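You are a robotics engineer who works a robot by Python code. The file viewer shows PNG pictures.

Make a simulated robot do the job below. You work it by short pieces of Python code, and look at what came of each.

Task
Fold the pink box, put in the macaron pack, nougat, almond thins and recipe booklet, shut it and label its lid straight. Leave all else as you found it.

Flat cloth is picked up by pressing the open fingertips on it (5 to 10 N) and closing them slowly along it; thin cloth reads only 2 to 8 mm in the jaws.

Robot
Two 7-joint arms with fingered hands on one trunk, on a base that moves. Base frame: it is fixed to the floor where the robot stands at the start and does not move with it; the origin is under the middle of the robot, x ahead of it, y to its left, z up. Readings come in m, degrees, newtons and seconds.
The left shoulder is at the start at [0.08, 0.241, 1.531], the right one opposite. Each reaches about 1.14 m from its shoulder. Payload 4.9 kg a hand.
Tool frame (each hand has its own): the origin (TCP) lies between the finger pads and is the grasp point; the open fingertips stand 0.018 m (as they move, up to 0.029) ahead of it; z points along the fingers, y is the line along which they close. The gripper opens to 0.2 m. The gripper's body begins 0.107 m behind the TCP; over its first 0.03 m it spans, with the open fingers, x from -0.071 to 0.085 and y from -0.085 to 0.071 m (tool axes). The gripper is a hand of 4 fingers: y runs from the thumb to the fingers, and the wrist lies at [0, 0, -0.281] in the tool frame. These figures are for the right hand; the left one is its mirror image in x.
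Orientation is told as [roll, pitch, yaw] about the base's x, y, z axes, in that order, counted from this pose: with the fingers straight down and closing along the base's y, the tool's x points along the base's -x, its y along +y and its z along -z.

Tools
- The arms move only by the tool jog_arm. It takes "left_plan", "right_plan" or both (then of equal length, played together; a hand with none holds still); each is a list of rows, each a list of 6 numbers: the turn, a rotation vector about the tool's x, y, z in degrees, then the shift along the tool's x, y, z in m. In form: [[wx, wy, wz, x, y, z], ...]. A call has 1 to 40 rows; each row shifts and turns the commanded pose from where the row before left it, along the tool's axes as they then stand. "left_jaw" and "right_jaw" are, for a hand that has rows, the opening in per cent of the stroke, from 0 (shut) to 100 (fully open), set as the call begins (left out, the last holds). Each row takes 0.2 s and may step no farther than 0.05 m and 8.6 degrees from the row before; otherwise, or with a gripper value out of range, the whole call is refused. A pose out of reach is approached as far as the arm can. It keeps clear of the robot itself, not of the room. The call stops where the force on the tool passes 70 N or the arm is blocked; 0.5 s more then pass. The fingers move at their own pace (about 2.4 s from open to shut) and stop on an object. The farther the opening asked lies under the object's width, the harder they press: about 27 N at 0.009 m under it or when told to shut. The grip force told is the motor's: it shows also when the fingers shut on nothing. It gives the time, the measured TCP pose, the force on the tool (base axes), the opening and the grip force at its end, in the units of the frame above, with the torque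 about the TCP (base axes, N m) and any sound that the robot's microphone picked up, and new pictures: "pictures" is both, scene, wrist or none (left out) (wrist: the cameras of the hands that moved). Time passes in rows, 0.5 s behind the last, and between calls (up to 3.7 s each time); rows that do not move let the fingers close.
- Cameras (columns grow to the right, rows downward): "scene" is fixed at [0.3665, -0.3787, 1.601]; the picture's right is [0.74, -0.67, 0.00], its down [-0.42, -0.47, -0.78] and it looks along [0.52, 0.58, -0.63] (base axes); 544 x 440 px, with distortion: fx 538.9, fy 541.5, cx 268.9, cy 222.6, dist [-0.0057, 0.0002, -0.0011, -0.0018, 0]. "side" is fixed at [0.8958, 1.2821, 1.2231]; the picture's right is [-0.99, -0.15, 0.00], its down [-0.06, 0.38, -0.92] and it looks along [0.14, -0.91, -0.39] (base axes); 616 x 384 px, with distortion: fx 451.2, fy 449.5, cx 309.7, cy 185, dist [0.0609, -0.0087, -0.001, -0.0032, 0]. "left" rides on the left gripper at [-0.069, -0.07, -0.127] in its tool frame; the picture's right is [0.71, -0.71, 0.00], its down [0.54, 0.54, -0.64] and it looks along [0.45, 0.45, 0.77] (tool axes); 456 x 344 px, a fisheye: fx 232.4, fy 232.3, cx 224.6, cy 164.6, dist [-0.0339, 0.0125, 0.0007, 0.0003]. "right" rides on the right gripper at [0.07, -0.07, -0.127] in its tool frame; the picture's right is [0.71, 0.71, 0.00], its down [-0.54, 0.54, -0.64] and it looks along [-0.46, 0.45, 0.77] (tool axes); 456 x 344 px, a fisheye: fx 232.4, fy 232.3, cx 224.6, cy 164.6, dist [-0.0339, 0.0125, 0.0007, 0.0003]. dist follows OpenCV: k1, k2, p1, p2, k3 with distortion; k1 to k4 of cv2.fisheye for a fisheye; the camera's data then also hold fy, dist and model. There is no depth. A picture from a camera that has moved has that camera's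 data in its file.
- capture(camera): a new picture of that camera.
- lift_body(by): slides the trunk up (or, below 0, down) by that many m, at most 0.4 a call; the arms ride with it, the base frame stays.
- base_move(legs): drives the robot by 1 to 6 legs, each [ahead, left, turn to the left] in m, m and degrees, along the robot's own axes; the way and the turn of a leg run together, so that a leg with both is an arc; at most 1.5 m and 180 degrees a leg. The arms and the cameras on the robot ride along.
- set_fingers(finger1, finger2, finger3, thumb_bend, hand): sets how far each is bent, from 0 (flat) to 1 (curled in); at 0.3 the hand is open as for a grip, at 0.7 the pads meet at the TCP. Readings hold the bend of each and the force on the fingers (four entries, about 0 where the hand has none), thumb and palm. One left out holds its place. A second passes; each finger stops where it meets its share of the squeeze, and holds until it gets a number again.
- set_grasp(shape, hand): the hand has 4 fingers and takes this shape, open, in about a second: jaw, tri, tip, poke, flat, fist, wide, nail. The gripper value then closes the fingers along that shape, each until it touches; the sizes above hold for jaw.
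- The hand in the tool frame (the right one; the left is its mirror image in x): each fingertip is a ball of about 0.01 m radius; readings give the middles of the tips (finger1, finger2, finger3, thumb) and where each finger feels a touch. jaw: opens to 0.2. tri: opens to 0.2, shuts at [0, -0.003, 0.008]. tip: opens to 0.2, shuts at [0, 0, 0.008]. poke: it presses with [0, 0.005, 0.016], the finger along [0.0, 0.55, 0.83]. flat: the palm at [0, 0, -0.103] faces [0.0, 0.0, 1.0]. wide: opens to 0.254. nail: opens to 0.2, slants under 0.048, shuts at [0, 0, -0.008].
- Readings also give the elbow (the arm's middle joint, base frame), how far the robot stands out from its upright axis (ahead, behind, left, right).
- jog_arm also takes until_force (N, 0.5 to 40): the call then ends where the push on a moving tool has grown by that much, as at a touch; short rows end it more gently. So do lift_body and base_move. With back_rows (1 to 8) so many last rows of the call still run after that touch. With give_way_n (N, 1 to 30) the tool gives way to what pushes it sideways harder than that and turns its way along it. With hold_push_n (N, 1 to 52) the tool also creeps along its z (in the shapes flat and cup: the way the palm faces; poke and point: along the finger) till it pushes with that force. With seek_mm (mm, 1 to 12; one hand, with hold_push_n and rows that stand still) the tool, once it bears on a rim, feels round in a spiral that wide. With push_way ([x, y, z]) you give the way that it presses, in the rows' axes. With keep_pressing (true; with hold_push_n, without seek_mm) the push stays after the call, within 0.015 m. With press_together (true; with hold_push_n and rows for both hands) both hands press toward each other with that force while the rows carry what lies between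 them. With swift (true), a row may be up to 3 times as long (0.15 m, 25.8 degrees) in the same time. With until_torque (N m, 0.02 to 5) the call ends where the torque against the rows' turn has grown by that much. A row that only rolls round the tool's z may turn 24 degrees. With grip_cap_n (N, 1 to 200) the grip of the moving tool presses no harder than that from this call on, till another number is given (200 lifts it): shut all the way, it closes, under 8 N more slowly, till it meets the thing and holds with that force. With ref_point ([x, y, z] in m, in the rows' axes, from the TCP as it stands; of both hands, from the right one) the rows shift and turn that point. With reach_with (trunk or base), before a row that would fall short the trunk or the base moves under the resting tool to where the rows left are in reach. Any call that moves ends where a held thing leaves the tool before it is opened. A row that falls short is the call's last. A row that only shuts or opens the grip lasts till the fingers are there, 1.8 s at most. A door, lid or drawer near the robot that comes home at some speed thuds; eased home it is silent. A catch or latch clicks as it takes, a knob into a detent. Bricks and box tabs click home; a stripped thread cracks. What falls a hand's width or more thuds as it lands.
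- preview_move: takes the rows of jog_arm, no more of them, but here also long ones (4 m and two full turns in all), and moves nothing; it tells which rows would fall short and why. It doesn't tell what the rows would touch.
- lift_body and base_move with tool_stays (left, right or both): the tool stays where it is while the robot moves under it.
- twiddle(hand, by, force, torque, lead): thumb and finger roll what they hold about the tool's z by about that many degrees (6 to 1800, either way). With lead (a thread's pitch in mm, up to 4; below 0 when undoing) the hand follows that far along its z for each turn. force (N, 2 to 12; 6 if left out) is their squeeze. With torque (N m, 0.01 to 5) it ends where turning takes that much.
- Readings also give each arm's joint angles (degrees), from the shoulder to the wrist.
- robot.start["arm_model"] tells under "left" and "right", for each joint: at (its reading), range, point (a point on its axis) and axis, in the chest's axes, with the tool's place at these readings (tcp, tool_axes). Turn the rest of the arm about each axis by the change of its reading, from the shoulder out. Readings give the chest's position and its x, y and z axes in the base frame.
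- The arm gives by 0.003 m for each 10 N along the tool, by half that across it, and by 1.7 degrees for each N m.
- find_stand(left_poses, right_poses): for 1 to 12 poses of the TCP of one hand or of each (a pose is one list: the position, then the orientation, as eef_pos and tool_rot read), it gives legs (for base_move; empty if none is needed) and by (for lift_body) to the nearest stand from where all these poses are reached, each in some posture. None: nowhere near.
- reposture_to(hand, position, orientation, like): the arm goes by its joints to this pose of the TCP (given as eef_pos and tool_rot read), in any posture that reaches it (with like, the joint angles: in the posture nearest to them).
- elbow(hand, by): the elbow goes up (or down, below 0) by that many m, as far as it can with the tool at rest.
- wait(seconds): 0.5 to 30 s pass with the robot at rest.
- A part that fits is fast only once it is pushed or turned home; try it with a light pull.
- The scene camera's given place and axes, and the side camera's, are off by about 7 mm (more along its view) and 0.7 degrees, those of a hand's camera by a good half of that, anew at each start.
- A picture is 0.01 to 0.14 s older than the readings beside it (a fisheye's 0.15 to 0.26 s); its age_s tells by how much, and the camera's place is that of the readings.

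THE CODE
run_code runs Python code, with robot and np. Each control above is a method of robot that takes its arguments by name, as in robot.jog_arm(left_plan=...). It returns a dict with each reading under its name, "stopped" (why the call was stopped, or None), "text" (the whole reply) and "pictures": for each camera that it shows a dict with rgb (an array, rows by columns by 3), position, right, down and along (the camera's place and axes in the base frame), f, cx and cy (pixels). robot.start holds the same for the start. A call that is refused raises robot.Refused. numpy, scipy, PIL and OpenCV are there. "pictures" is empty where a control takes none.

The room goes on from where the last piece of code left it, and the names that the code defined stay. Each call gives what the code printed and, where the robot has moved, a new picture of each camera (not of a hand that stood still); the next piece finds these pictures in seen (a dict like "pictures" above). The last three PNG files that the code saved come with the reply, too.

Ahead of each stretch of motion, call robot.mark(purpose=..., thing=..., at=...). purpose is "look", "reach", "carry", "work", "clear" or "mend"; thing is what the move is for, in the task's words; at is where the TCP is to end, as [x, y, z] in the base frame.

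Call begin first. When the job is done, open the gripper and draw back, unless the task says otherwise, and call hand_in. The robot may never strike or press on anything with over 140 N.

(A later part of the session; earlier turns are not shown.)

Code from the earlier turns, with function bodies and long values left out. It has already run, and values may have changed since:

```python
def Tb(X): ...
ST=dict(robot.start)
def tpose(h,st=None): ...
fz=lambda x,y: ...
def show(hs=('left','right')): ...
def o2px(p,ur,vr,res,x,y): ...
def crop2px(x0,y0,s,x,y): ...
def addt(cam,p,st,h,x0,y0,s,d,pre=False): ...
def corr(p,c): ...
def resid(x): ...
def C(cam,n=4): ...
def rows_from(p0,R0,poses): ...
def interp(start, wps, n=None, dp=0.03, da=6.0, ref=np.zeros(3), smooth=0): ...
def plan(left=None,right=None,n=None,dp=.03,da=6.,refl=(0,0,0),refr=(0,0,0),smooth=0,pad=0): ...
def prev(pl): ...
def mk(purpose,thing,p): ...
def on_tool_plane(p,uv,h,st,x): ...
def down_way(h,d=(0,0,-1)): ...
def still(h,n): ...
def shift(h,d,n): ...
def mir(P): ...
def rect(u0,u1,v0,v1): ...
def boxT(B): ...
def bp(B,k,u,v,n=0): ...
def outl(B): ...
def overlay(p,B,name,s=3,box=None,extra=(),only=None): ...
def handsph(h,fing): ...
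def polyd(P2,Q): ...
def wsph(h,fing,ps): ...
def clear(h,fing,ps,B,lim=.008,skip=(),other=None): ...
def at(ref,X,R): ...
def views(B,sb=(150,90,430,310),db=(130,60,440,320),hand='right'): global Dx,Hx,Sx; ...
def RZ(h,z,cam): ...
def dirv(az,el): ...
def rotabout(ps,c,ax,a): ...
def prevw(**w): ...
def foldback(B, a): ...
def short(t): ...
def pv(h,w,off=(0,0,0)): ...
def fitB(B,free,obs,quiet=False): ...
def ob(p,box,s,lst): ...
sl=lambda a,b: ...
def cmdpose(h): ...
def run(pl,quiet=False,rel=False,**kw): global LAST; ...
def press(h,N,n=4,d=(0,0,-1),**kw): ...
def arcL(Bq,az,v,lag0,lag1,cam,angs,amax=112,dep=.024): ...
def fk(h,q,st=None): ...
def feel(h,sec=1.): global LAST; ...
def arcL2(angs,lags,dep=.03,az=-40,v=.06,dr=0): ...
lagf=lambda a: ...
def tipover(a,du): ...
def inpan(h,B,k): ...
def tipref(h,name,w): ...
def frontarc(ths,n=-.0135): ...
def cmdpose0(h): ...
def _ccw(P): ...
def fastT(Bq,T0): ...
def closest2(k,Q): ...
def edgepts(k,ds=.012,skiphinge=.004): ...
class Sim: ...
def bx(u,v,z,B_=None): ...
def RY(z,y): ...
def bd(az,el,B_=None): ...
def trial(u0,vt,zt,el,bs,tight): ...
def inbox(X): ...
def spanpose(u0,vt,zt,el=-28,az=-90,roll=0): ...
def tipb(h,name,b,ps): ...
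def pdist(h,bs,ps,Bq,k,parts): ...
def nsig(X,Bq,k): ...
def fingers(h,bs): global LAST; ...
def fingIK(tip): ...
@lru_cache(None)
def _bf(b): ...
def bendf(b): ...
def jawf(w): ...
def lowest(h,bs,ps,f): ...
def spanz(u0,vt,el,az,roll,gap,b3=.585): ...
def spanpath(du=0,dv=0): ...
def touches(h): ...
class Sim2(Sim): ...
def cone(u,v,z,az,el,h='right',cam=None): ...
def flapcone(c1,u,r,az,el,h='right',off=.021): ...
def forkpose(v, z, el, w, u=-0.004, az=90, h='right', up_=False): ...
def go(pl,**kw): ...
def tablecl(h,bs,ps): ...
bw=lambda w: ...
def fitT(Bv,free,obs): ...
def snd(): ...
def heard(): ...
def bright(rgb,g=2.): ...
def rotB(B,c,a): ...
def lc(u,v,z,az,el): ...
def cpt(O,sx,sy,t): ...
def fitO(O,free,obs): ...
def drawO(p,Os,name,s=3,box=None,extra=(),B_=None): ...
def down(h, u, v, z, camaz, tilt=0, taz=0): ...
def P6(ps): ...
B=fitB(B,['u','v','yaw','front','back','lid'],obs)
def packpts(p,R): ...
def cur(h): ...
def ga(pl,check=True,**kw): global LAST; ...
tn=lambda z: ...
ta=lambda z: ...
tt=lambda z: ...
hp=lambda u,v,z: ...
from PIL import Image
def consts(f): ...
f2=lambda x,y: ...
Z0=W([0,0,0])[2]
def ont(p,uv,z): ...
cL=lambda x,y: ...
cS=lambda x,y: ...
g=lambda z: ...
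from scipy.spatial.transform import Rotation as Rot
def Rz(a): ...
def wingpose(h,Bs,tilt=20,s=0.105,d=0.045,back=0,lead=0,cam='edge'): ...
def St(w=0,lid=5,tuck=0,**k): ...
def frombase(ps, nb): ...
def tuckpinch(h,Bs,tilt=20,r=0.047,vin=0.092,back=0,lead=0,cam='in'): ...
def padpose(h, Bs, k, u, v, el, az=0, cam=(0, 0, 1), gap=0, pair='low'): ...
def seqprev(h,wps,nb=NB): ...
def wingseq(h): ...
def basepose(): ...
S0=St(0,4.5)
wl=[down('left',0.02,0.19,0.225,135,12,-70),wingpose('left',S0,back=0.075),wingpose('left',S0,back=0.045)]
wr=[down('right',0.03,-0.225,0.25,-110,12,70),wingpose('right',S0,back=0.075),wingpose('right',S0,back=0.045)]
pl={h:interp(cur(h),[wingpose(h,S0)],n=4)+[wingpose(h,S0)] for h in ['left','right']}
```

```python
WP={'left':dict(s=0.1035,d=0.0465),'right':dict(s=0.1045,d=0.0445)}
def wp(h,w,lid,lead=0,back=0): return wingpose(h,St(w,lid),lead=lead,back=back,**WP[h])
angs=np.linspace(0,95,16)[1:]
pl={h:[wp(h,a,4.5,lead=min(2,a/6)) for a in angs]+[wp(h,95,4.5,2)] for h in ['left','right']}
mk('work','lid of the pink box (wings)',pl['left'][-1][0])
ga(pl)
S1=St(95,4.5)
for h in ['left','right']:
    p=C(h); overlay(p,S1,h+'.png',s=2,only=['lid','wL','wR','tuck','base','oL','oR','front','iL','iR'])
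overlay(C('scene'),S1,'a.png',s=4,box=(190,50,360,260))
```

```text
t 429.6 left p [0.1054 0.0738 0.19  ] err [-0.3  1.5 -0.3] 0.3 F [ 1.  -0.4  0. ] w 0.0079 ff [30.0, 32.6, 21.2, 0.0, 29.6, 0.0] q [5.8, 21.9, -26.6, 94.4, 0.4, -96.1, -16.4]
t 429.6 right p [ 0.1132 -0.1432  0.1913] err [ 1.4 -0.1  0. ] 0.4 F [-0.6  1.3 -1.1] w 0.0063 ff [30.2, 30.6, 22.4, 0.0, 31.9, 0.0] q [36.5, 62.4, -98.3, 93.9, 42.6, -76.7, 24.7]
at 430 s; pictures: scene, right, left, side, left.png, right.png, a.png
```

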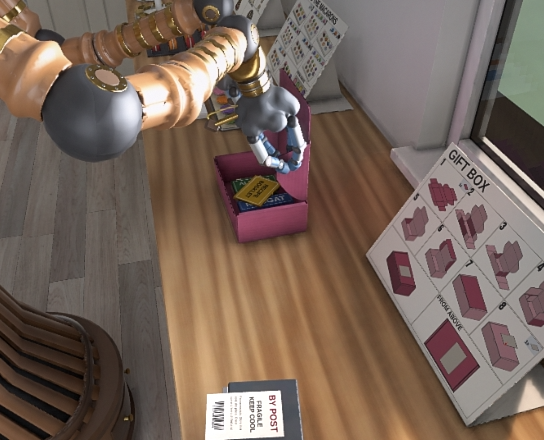

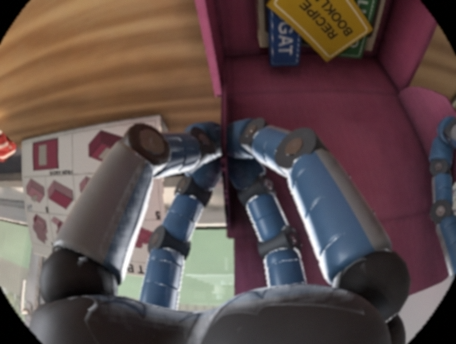

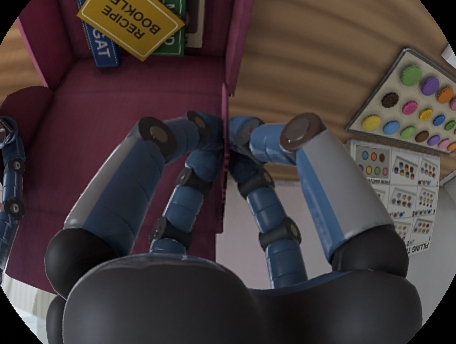

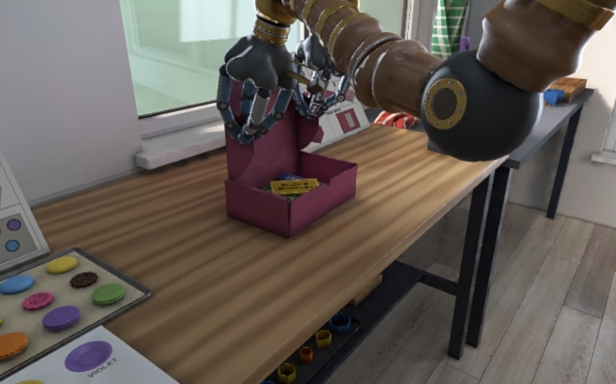

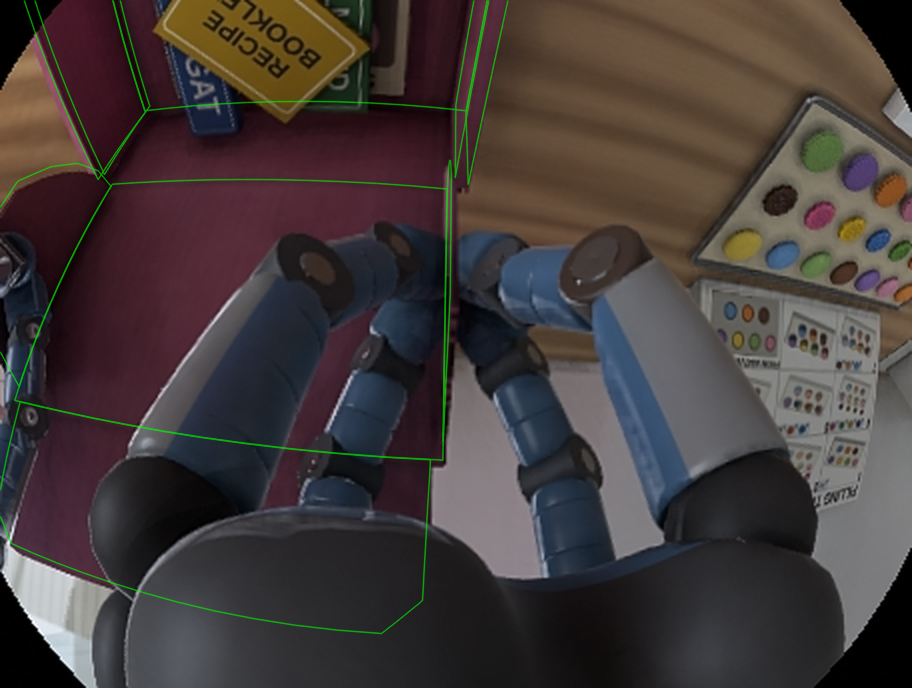

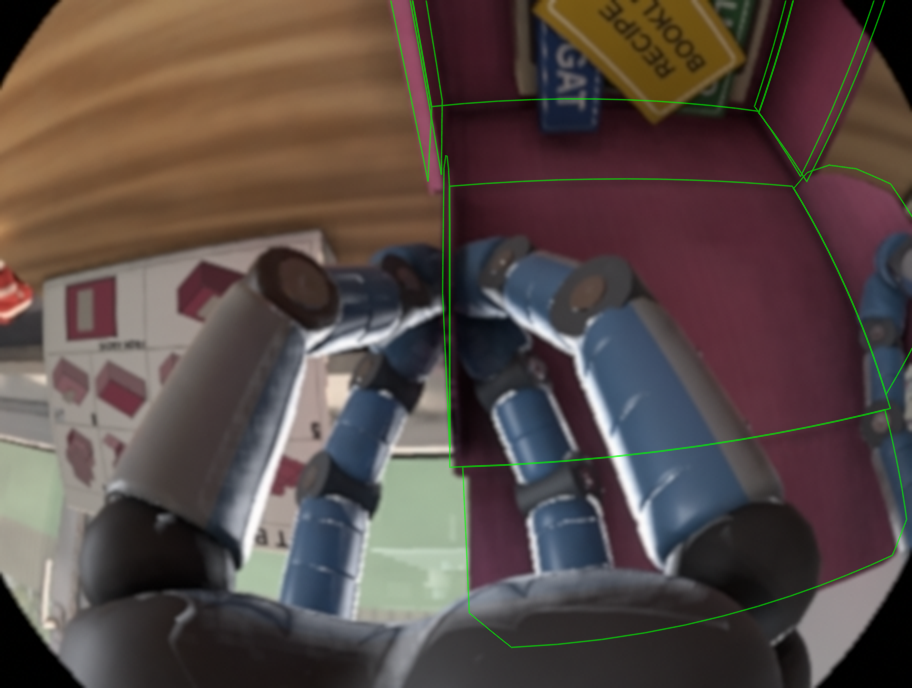

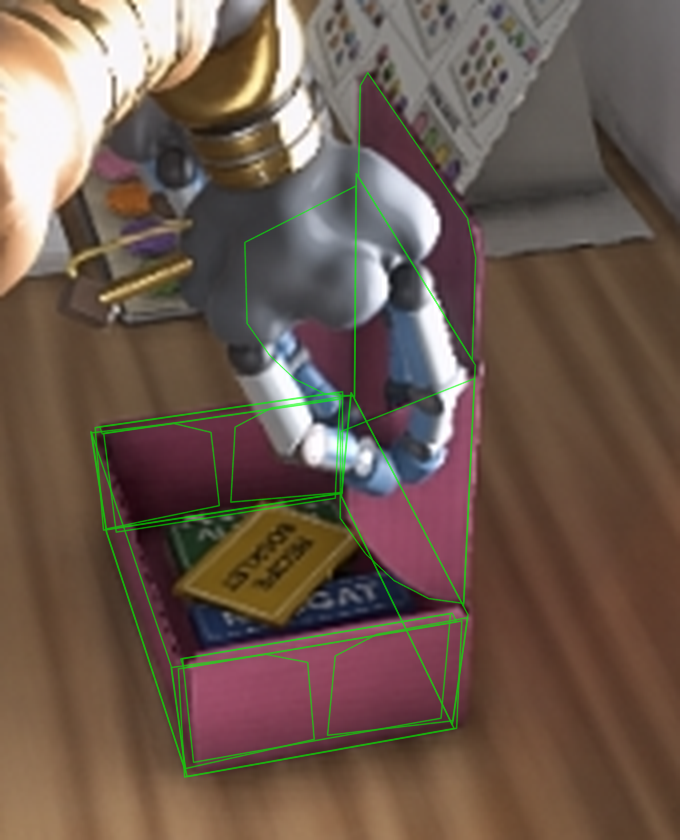

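```python
from PIL import ImageEnhance
def upb(rgb,name,box,s,g=0.6):
    a=(255*(rgb/255.)**g).astype(np.uint8)
    Image.fromarray(a).crop(box).resize(((box[2]-box[0])*s,(box[3]-box[1])*s),Image.BICUBIC).save(name)
pL=C('left');pR=C('right')
upb(pL['rgb'],'left.png',(180,0,280,130),8)
upb(pR['rgb'],'right.png',(175,0,275,130),8)
upb(C('side')['rgb'],'s.png',(205,90,345,240),7)
```

```text
at 430 s; pictures: left.png, right.png, s.png
```

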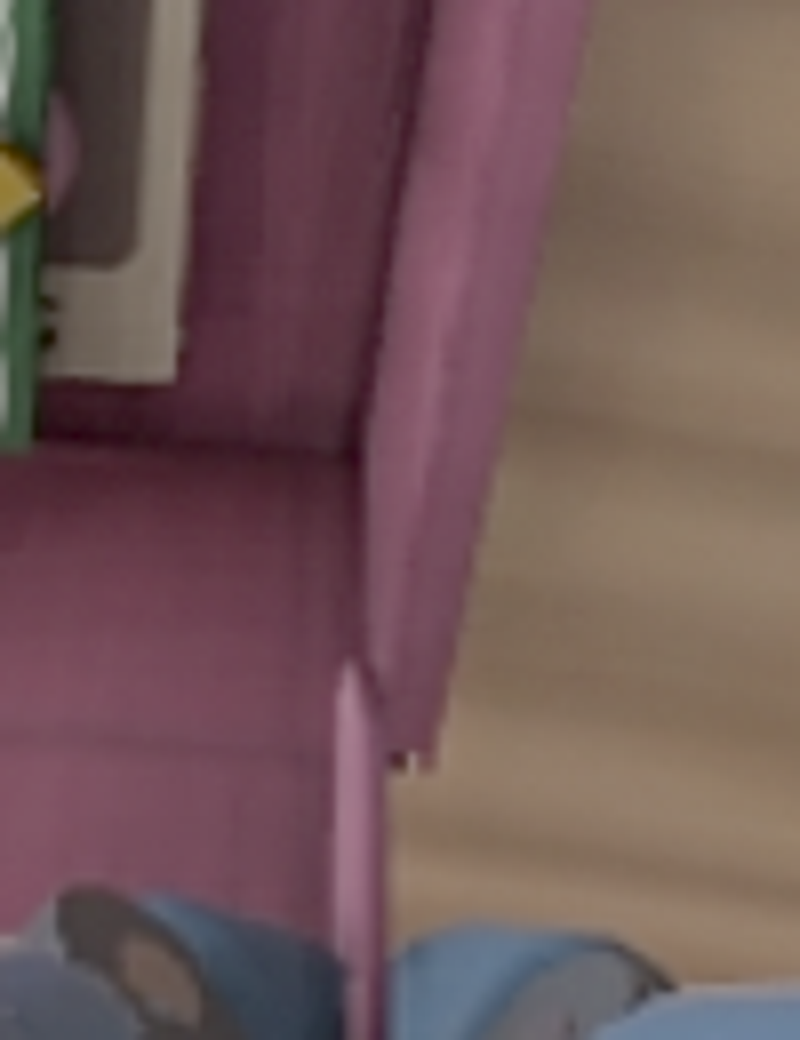

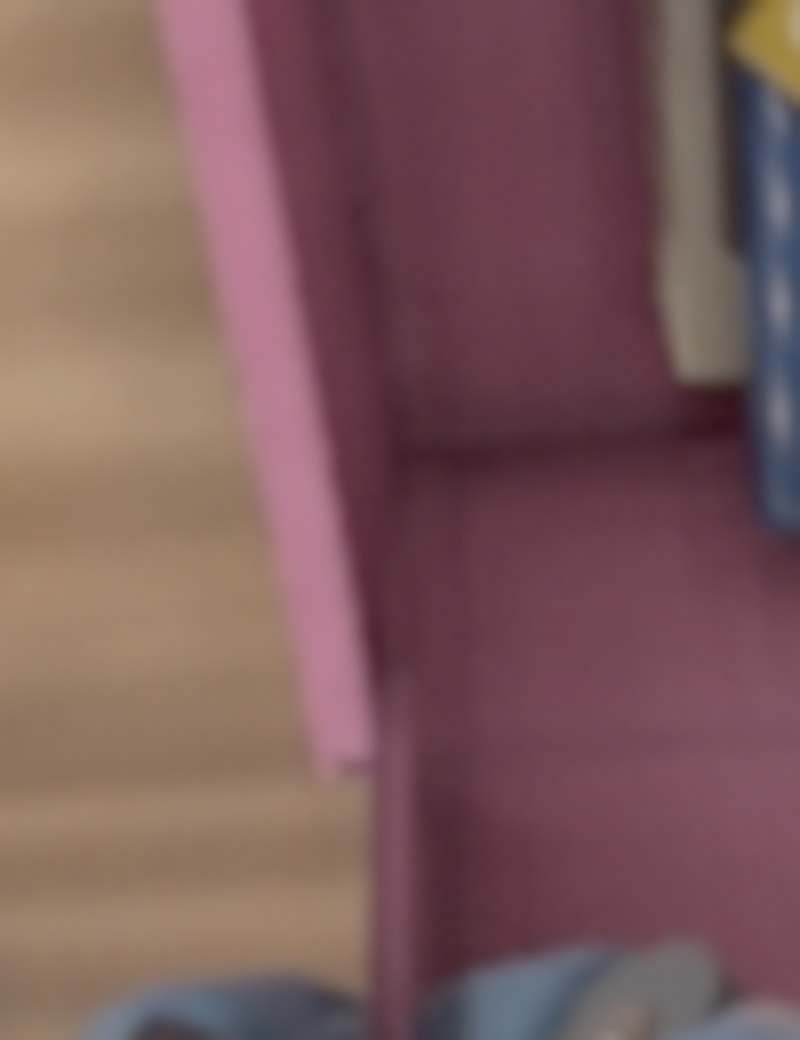

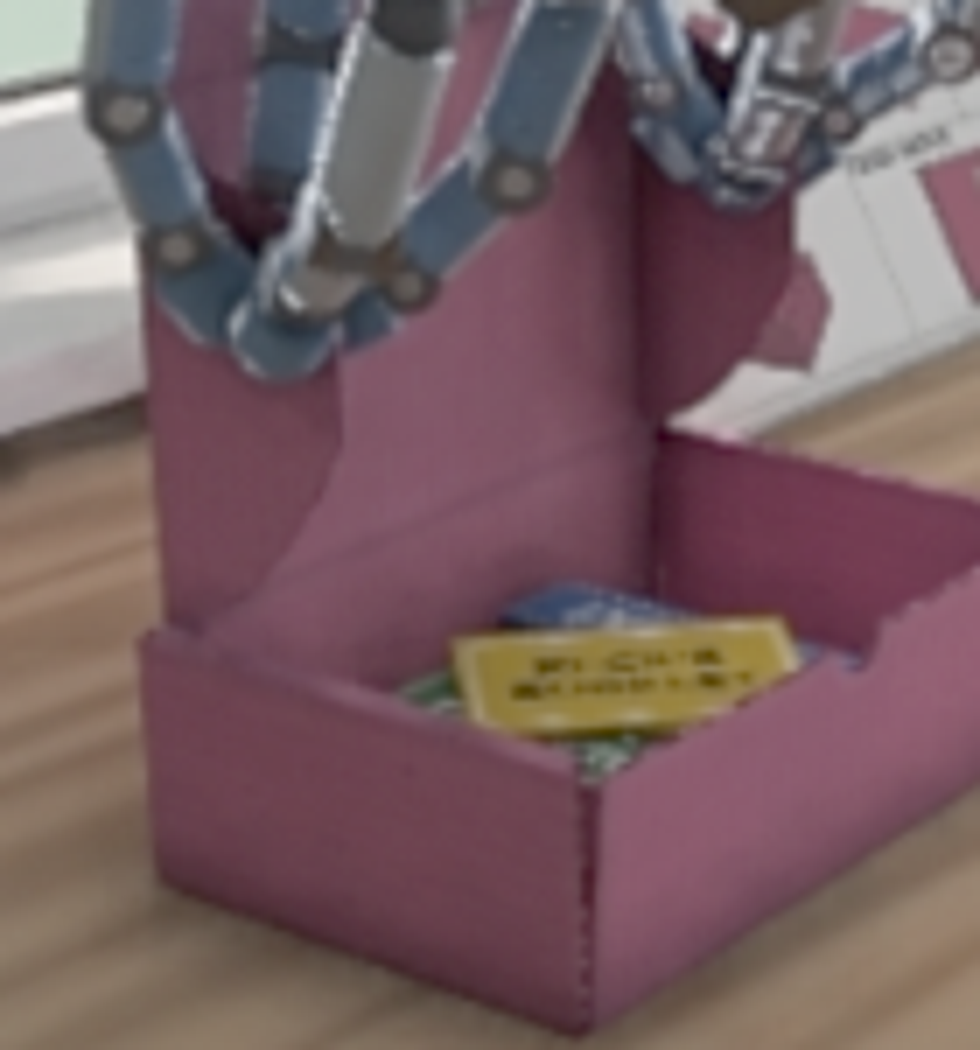

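```python
B['u']=0.0748
H=bp(St(95,4.5),'lid',0.157,0); ax=-boxT(B)['base'][:3,1]
c0={h:cur(h) for h in ['left','right']}
angs=np.linspace(0,43,12)[1:]
pl={h:[rotabout(c0[h],H,ax,a) for a in angs] for h in ['left','right']}
for h in pl: pl[h].append(pl[h][-1])
S2=St(95,47.5)
print(pl['left'][-1][0],clear('left',[jawf(0.006)]*4,pl['left'][-1],S2,lim=0.015,skip=('wL',)),clear('right',[jawf(0.006)]*4,pl['right'][-1],S2,lim=0.015,skip=('wR',)))
mk('work','lid of the pink box',pl['left'][-1][0])
ga(pl,until_force=10)
for h in ['left','right']:
    p=C(h); overlay(p,S2,h+'.png',s=2,only=['lid','wL','wR','tuck','base','oL','oR','front','iL','iR'])
overlay(C('side'),S2,'b.png',s=5,box=(185,65,375,250),only=['lid','wL','wR','tuck','base','oL','oR','front'])
```

```text
[0.0438 0.0711 0.1252] [] ['f20-tuck(in) 15', 'f21-tuck(in) 15']
t 434.0 left p [0.044  0.0723 0.1264] err [0.2 1.2 1.2] 0.3 F [ 0.2 -0.8  2.6] w 0.0078 ff [32.9, 36.4, 23.5, 0.1, 31.8, 0.0] q [9.9, -10.5, -27.5, 101.4, -37.2, -35.0, -2.5]
t 434.0 right p [ 0.0497 -0.1431  0.1278] err [0.9 1.2 0.5] 0.3 F [-1.9 -0.1  0.7] w 0.0059 ff [32.5, 31.8, 25.4, 0.0, 33.8, 0.0] q [52.4, 46.9, -126.1, 101.8, -29.0, -68.6, 58.0]
at 434 s; pictures: scene, right, left, side, left.png, right.png, b.png
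```

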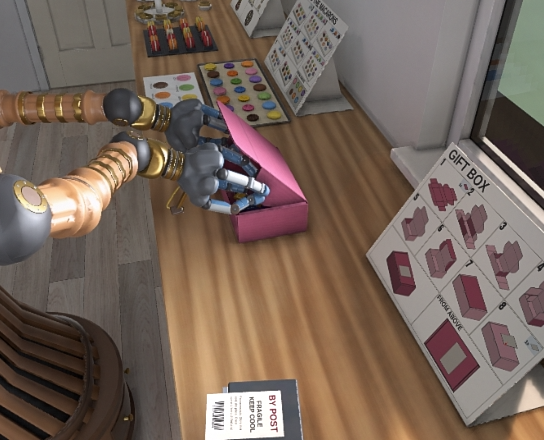

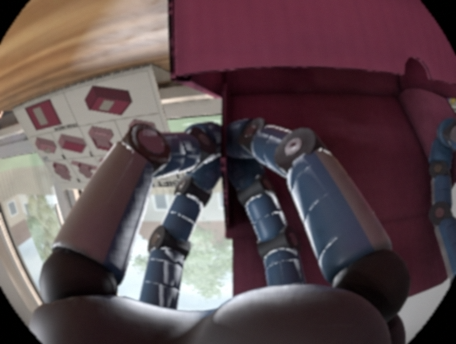

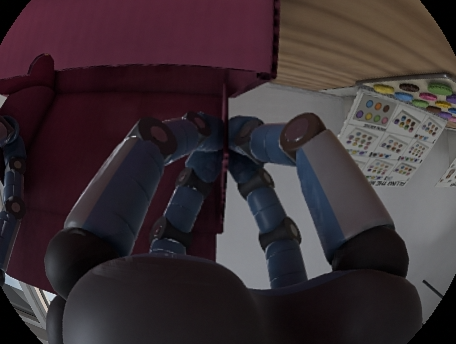

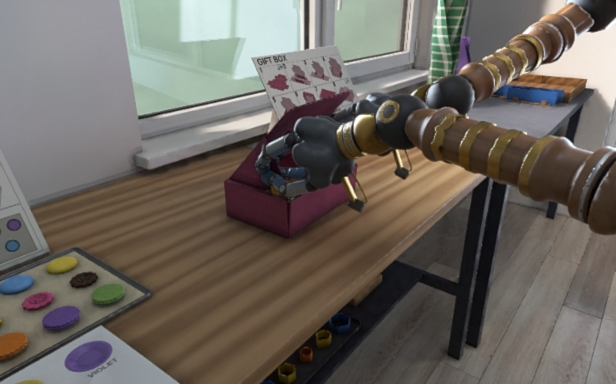

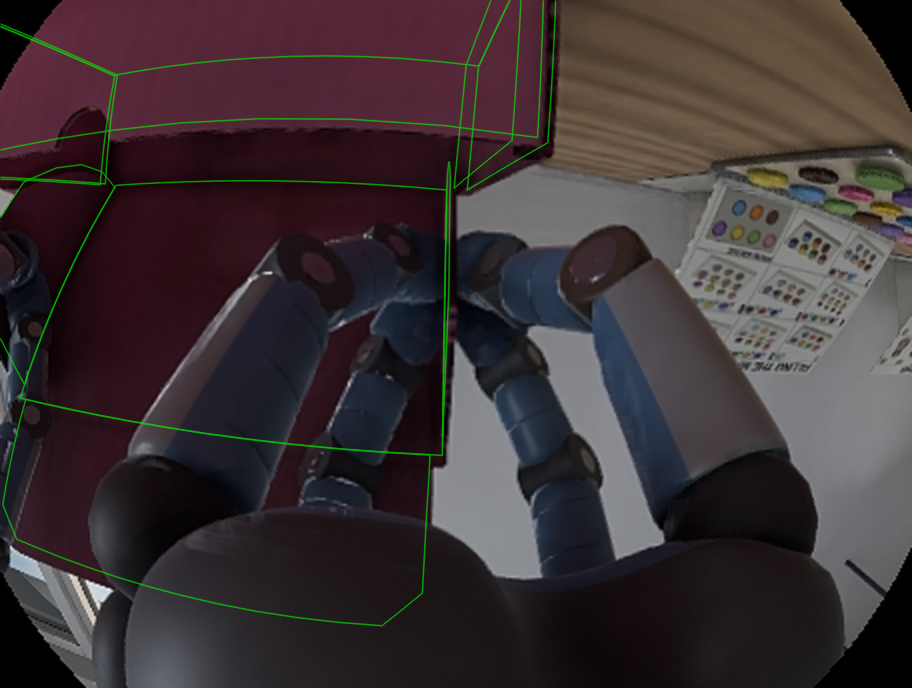

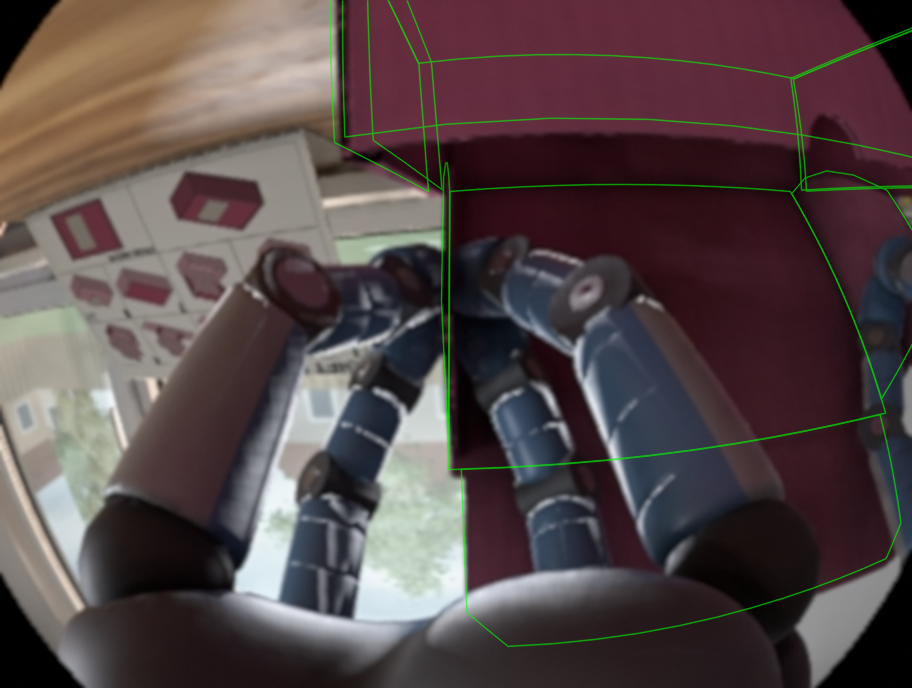

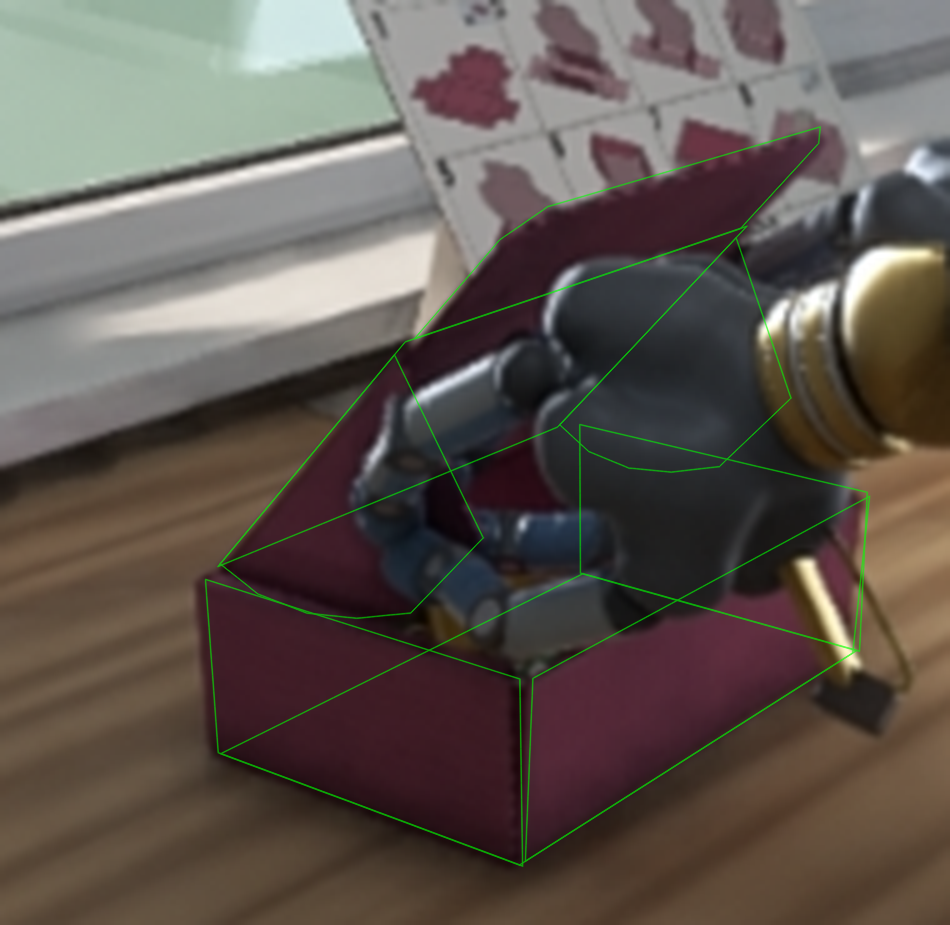

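```python
pL=C('left');pR=C('right')
upb(pL['rgb'],'left.png',(180,40,300,140),8,0.5)
upb(pR['rgb'],'right.png',(155,40,275,140),8,0.5)
upb(C('scene')['rgb'],'s.png',(205,130,325,250),8,0.8)
```

```text
at 434 s; pictures: left.png, right.png, s.png
```

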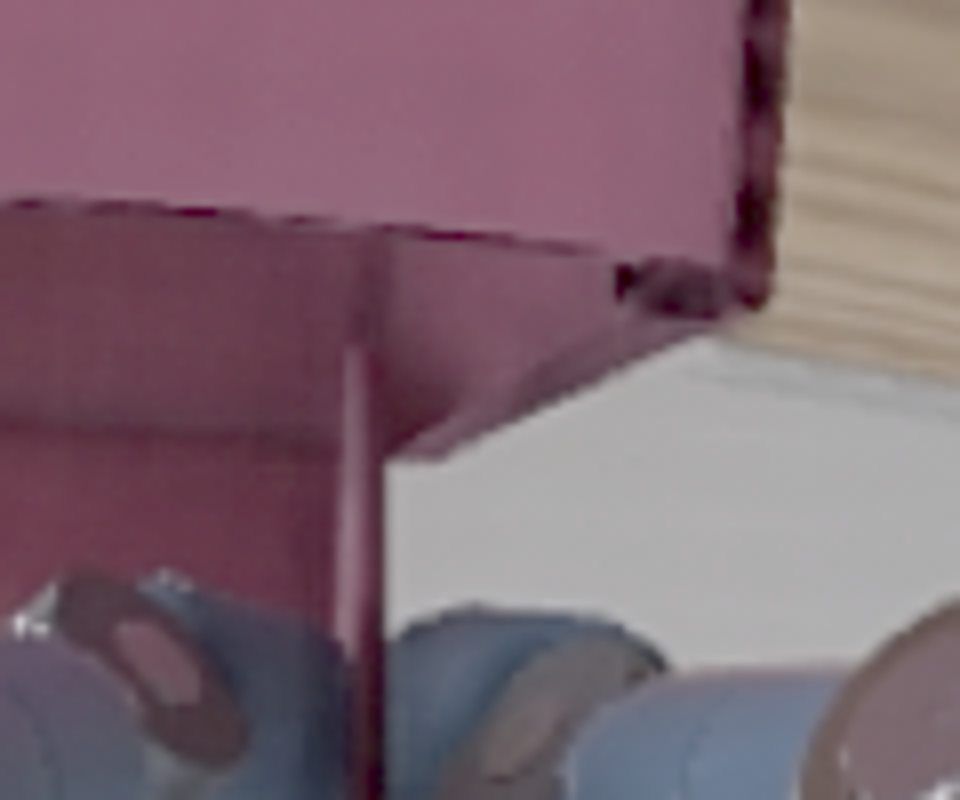

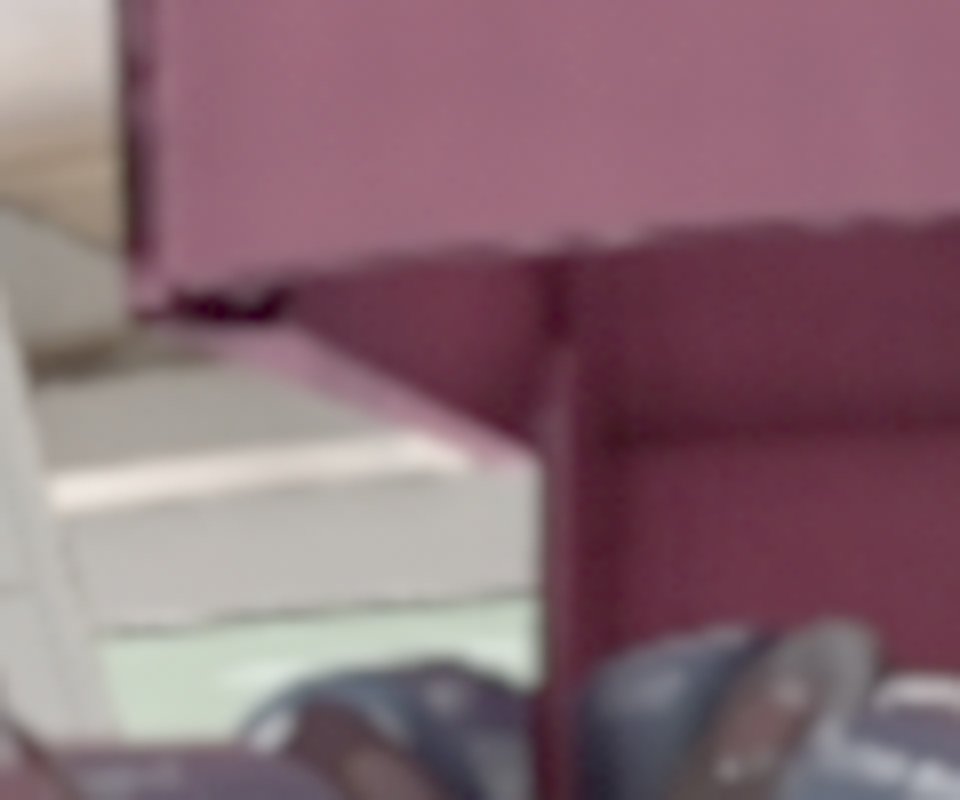

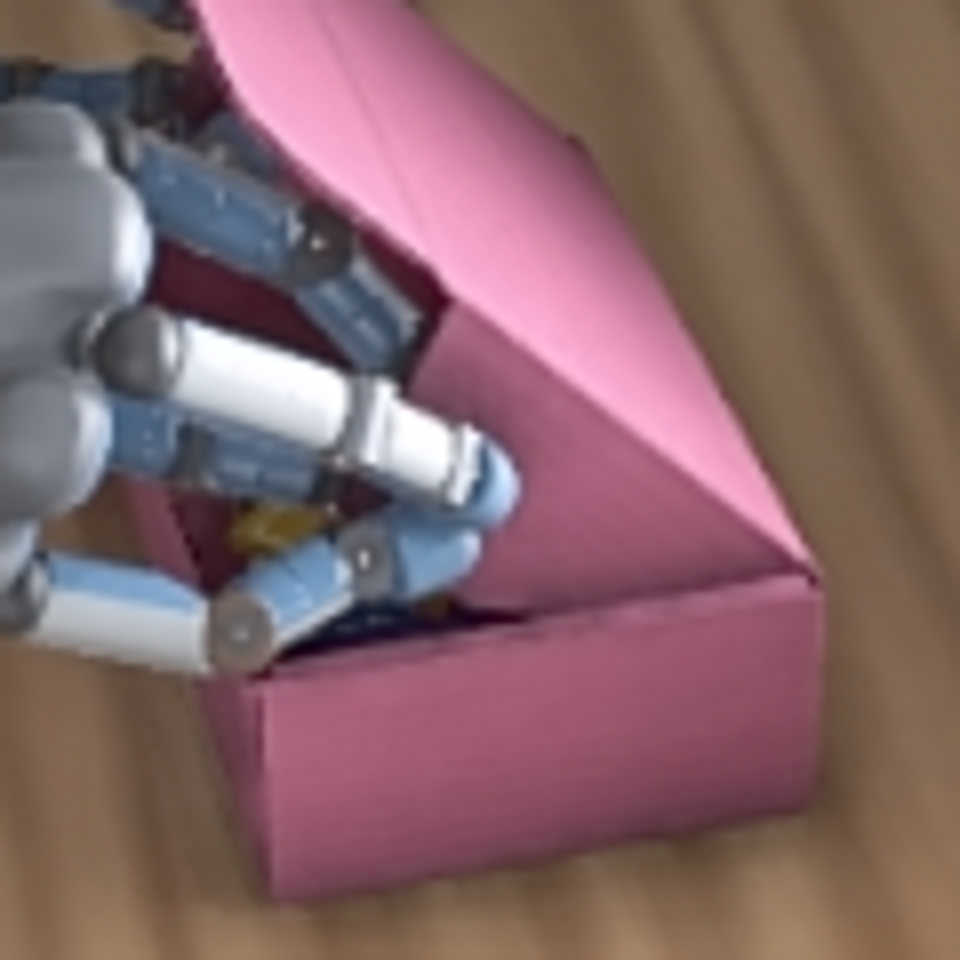

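```python
B['u']=0.076
S2=St(91,47.5); S2['wL']=95
p0,R0=cur('right'); zz=R0[:,2]; vb=boxT(B)['base'][:3,1]
TP=lambda tk,back=0,lead=0,lid=47.5: tuckpinch('right',St(91,lid,tk),25,r=0.047,vin=0.091,back=back,lead=lead)
a1=(p0-0.003*vb-0.005*zz,R0)
a2=(p0-0.008*vb-0.045*zz,R0)
Rm=Rot.from_matrix([R0,TP(0)[1]]).mean(weights=[0.75,0.25]).as_matrix()
a3=(p0-0.085*vb-0.055*zz+np.array([0,0,0.012]),Rm)
Rm2=Rot.from_matrix([R0,TP(0)[1]]).mean(weights=[0.3,0.7]).as_matrix()
a4=(TP(0,0.075)[0]+np.array([0,0,-0.02]),Rm2)
ps=[(p0,R0),a1]+interp(a1,[a2,a3,a4,TP(0,0.055),TP(0,0.04)],n=16,smooth=1)
for i,p in enumerate(ps):
    print(i,np.round(p[0],3),clear('right',[jawf(0.036)]*4,p,S2,lim=0.012,skip=('wR',) if i<5 else ()))
print(prev({'right':ps})[:100])
print(clear('right',[jawf(0.036)]*4,TP(0),S2,lim=0.012,skip=('tuck',)))
```

```text
0 [ 0.049 -0.144  0.127] ['f20-lid(in) 12', 'f21-lid(in) 6', 'f22-lid(in) 7', 'f20-tuck(in) 5', 'f21-tuck(in) 5']
1 [ 0.044 -0.147  0.13 ] ['f21-lid(in) 8', 'f22-lid(in) 9', 'f20-tuck(in) 6', 'f21-tuck(in) 6']
2 [ 0.024 -0.152  0.14 ] []
3 [ 0.011 -0.164  0.149] []
4 [ 0.006 -0.185  0.155] []
5 [ 0.003 -0.208  0.161] []
6 [ 0.002 -0.222  0.168] []
7 [ 0.002 -0.223  0.177] []
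8 [ 0.002 -0.22   0.187] []
9 [ 0.002 -0.216  0.197] []
10 [ 0.002 -0.213  0.206] []
11 [ 0.003 -0.209  0.216] []
12 [ 0.003 -0.206  0.225] []
13 [ 0.004 -0.202  0.232] []
14 [ 0.005 -0.197  0.237] []
15 [ 0.006 -0.192  0.241] []
16 [ 0.009 -0.185  0.243] []
17 [ 0.012 -0.172  0.241] []
every row is in reach
right fingertips at the last pose, as now bent (base frame): [[0.928, 0.33, 1.
[]
at 434 s; pictures: scene, side
```

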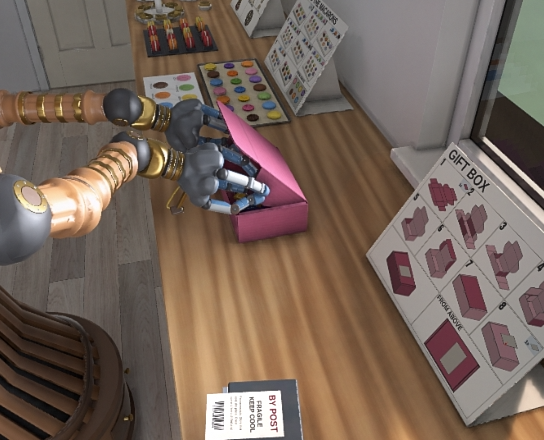

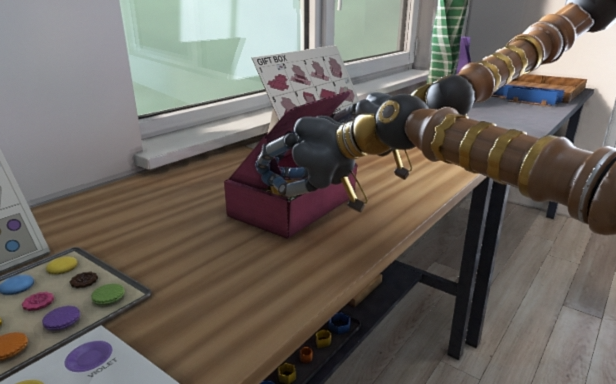

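```python
mk('reach','lid of the pink box (tuck flap)',TP(0)[0])
ga({'right':[(p0,R0)]+ps+[ps[-1]]},right_jaw=18)
print(ST['left_force'],tpose('left')[0])
p=C('right'); overlay(p,S2,'right.png',s=2,only=['lid','wL','wR','tuck','base','oR','front'])
overlay(C('scene'),S2,'a.png',s=5,box=(170,80,330,260),only=['lid','wL','wR','tuck','base','oR','front'])
```

```text
t 440.4 right p [ 0.0117 -0.1725  0.2406] err [-0.7 -0.8 -0.5] 0.3 F [-0.7 -0.3  0.5] w 0.0363 ff [0.1, 0.0, 0.1, 0.1, 0.0, 0.0] q [68.3, 64.0, -118.1, 93.2, -28.0, 33.4, 74.0]
[-0.2, -0.4, 1.7] [0.0433 0.0726 0.1252]
at 440 s; pictures: scene, right, side, right.png, a.png
```

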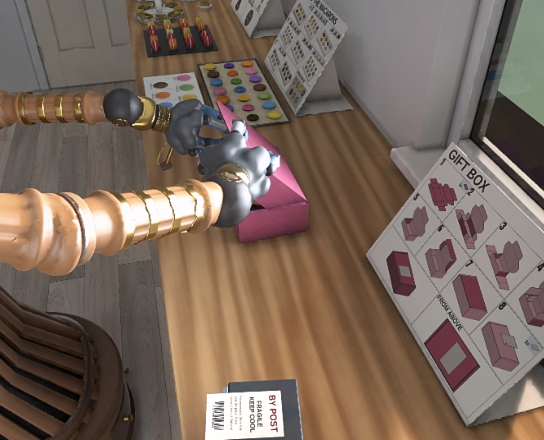

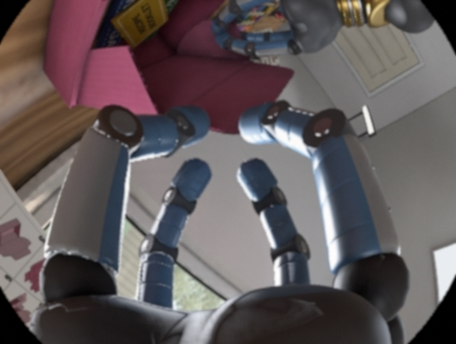

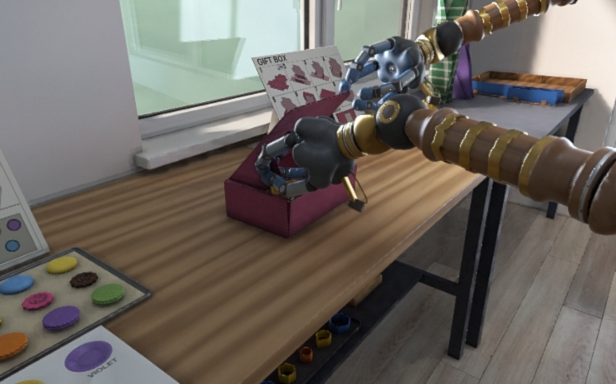

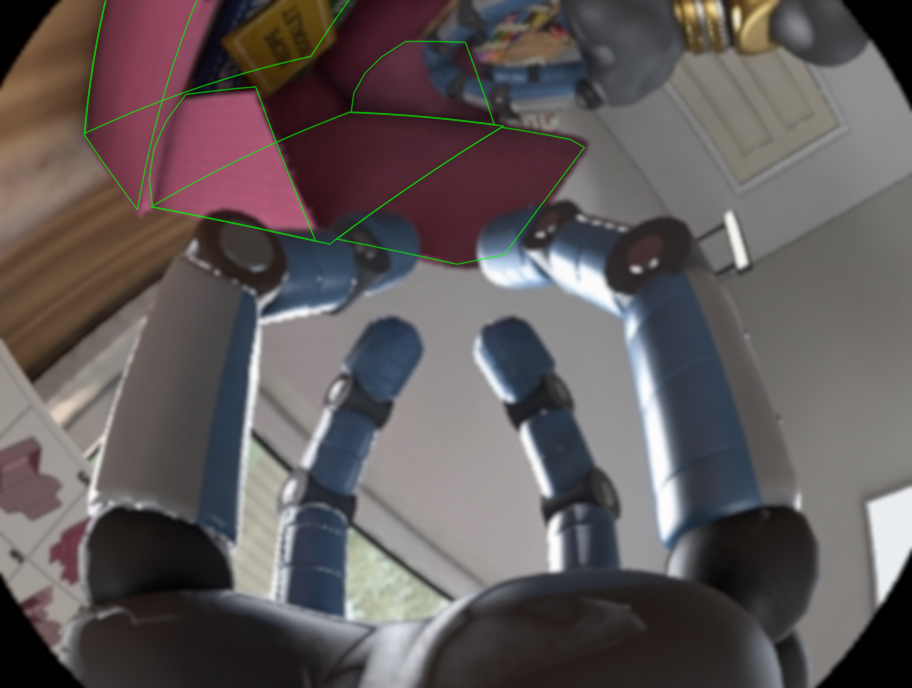

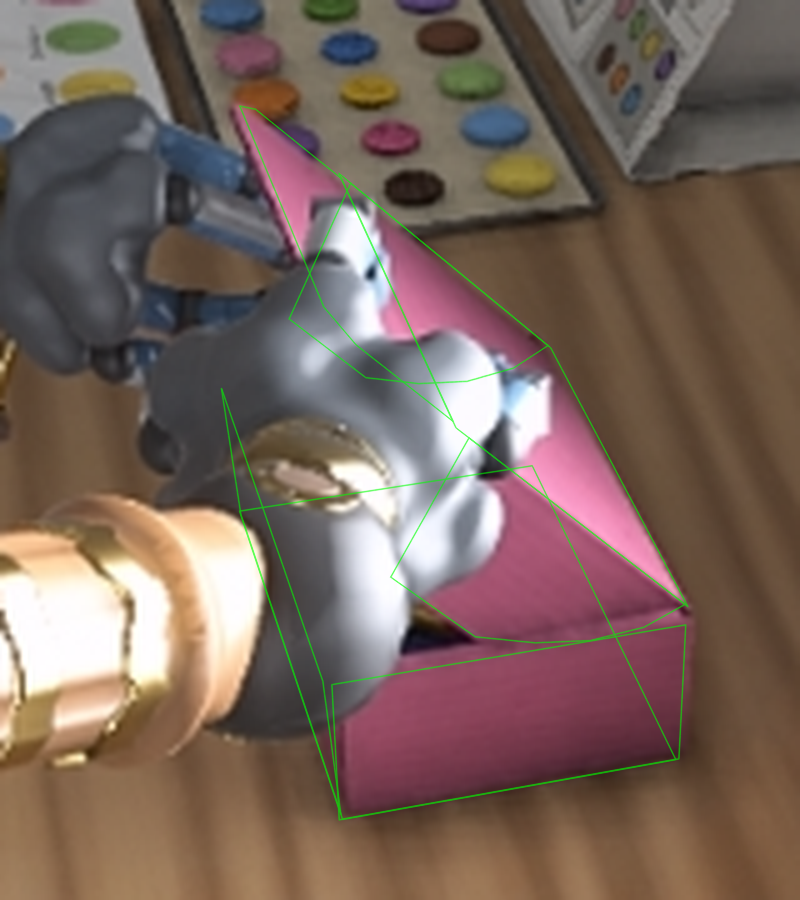

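```python
LID=47.0
ga({'right':interp(cur('right'),[TP(0,lid=LID)],n=4)+[TP(0,lid=LID)]})
ga({'right':[TP(0,lid=LID)]*3},right_jaw=0)
S2=St(91,LID); S2['wL']=95
p=C('right'); overlay(p,S2,'right.png',s=2,only=['lid','wL','wR','tuck','base','oR','front'])
print(ST['left_force'])
def hh(pl_,fl,pr_,fr):
    X,r,N=wsph('left',fl,pl_); Y,r2,N2=wsph('right',fr,pr_)
    D=np.linalg.norm(X[:,None]-Y[None],axis=2)-r[:,None]-r2[None]
    i,j=np.unravel_index(D.argmin(),D.shape); return round(D.min()*1000),N[i],N2[j]
SH=[jawf(0.0)]*4
```

```text
t 441.9 right p [ 0.0244 -0.1356  0.2287] err [-0.1 -0.4 -1.2] 0.2 F [-0.2  0.6  0.2] w 0.0363 ff [0.1, 0.1, 0.0, 0.0, 0.1, 0.1] q [63.8, 62.3, -117.3, 91.0, -27.7, 31.1, 74.4]
t 443.6 right p [ 0.0255 -0.1337  0.229 ] err [ 1.   1.6 -0.9] 0.2 F [-0.   0.2  0.1] w 0.0129 ff [7.1, 15.7, 0.1, 0.0, 8.7, 0.0] q [63.8, 62.2, -117.3, 90.9, -27.6, 31.1, 74.4]
[-0.8, -0.4, 3.0]
at 444 s; pictures: scene, right, side, right.png
```

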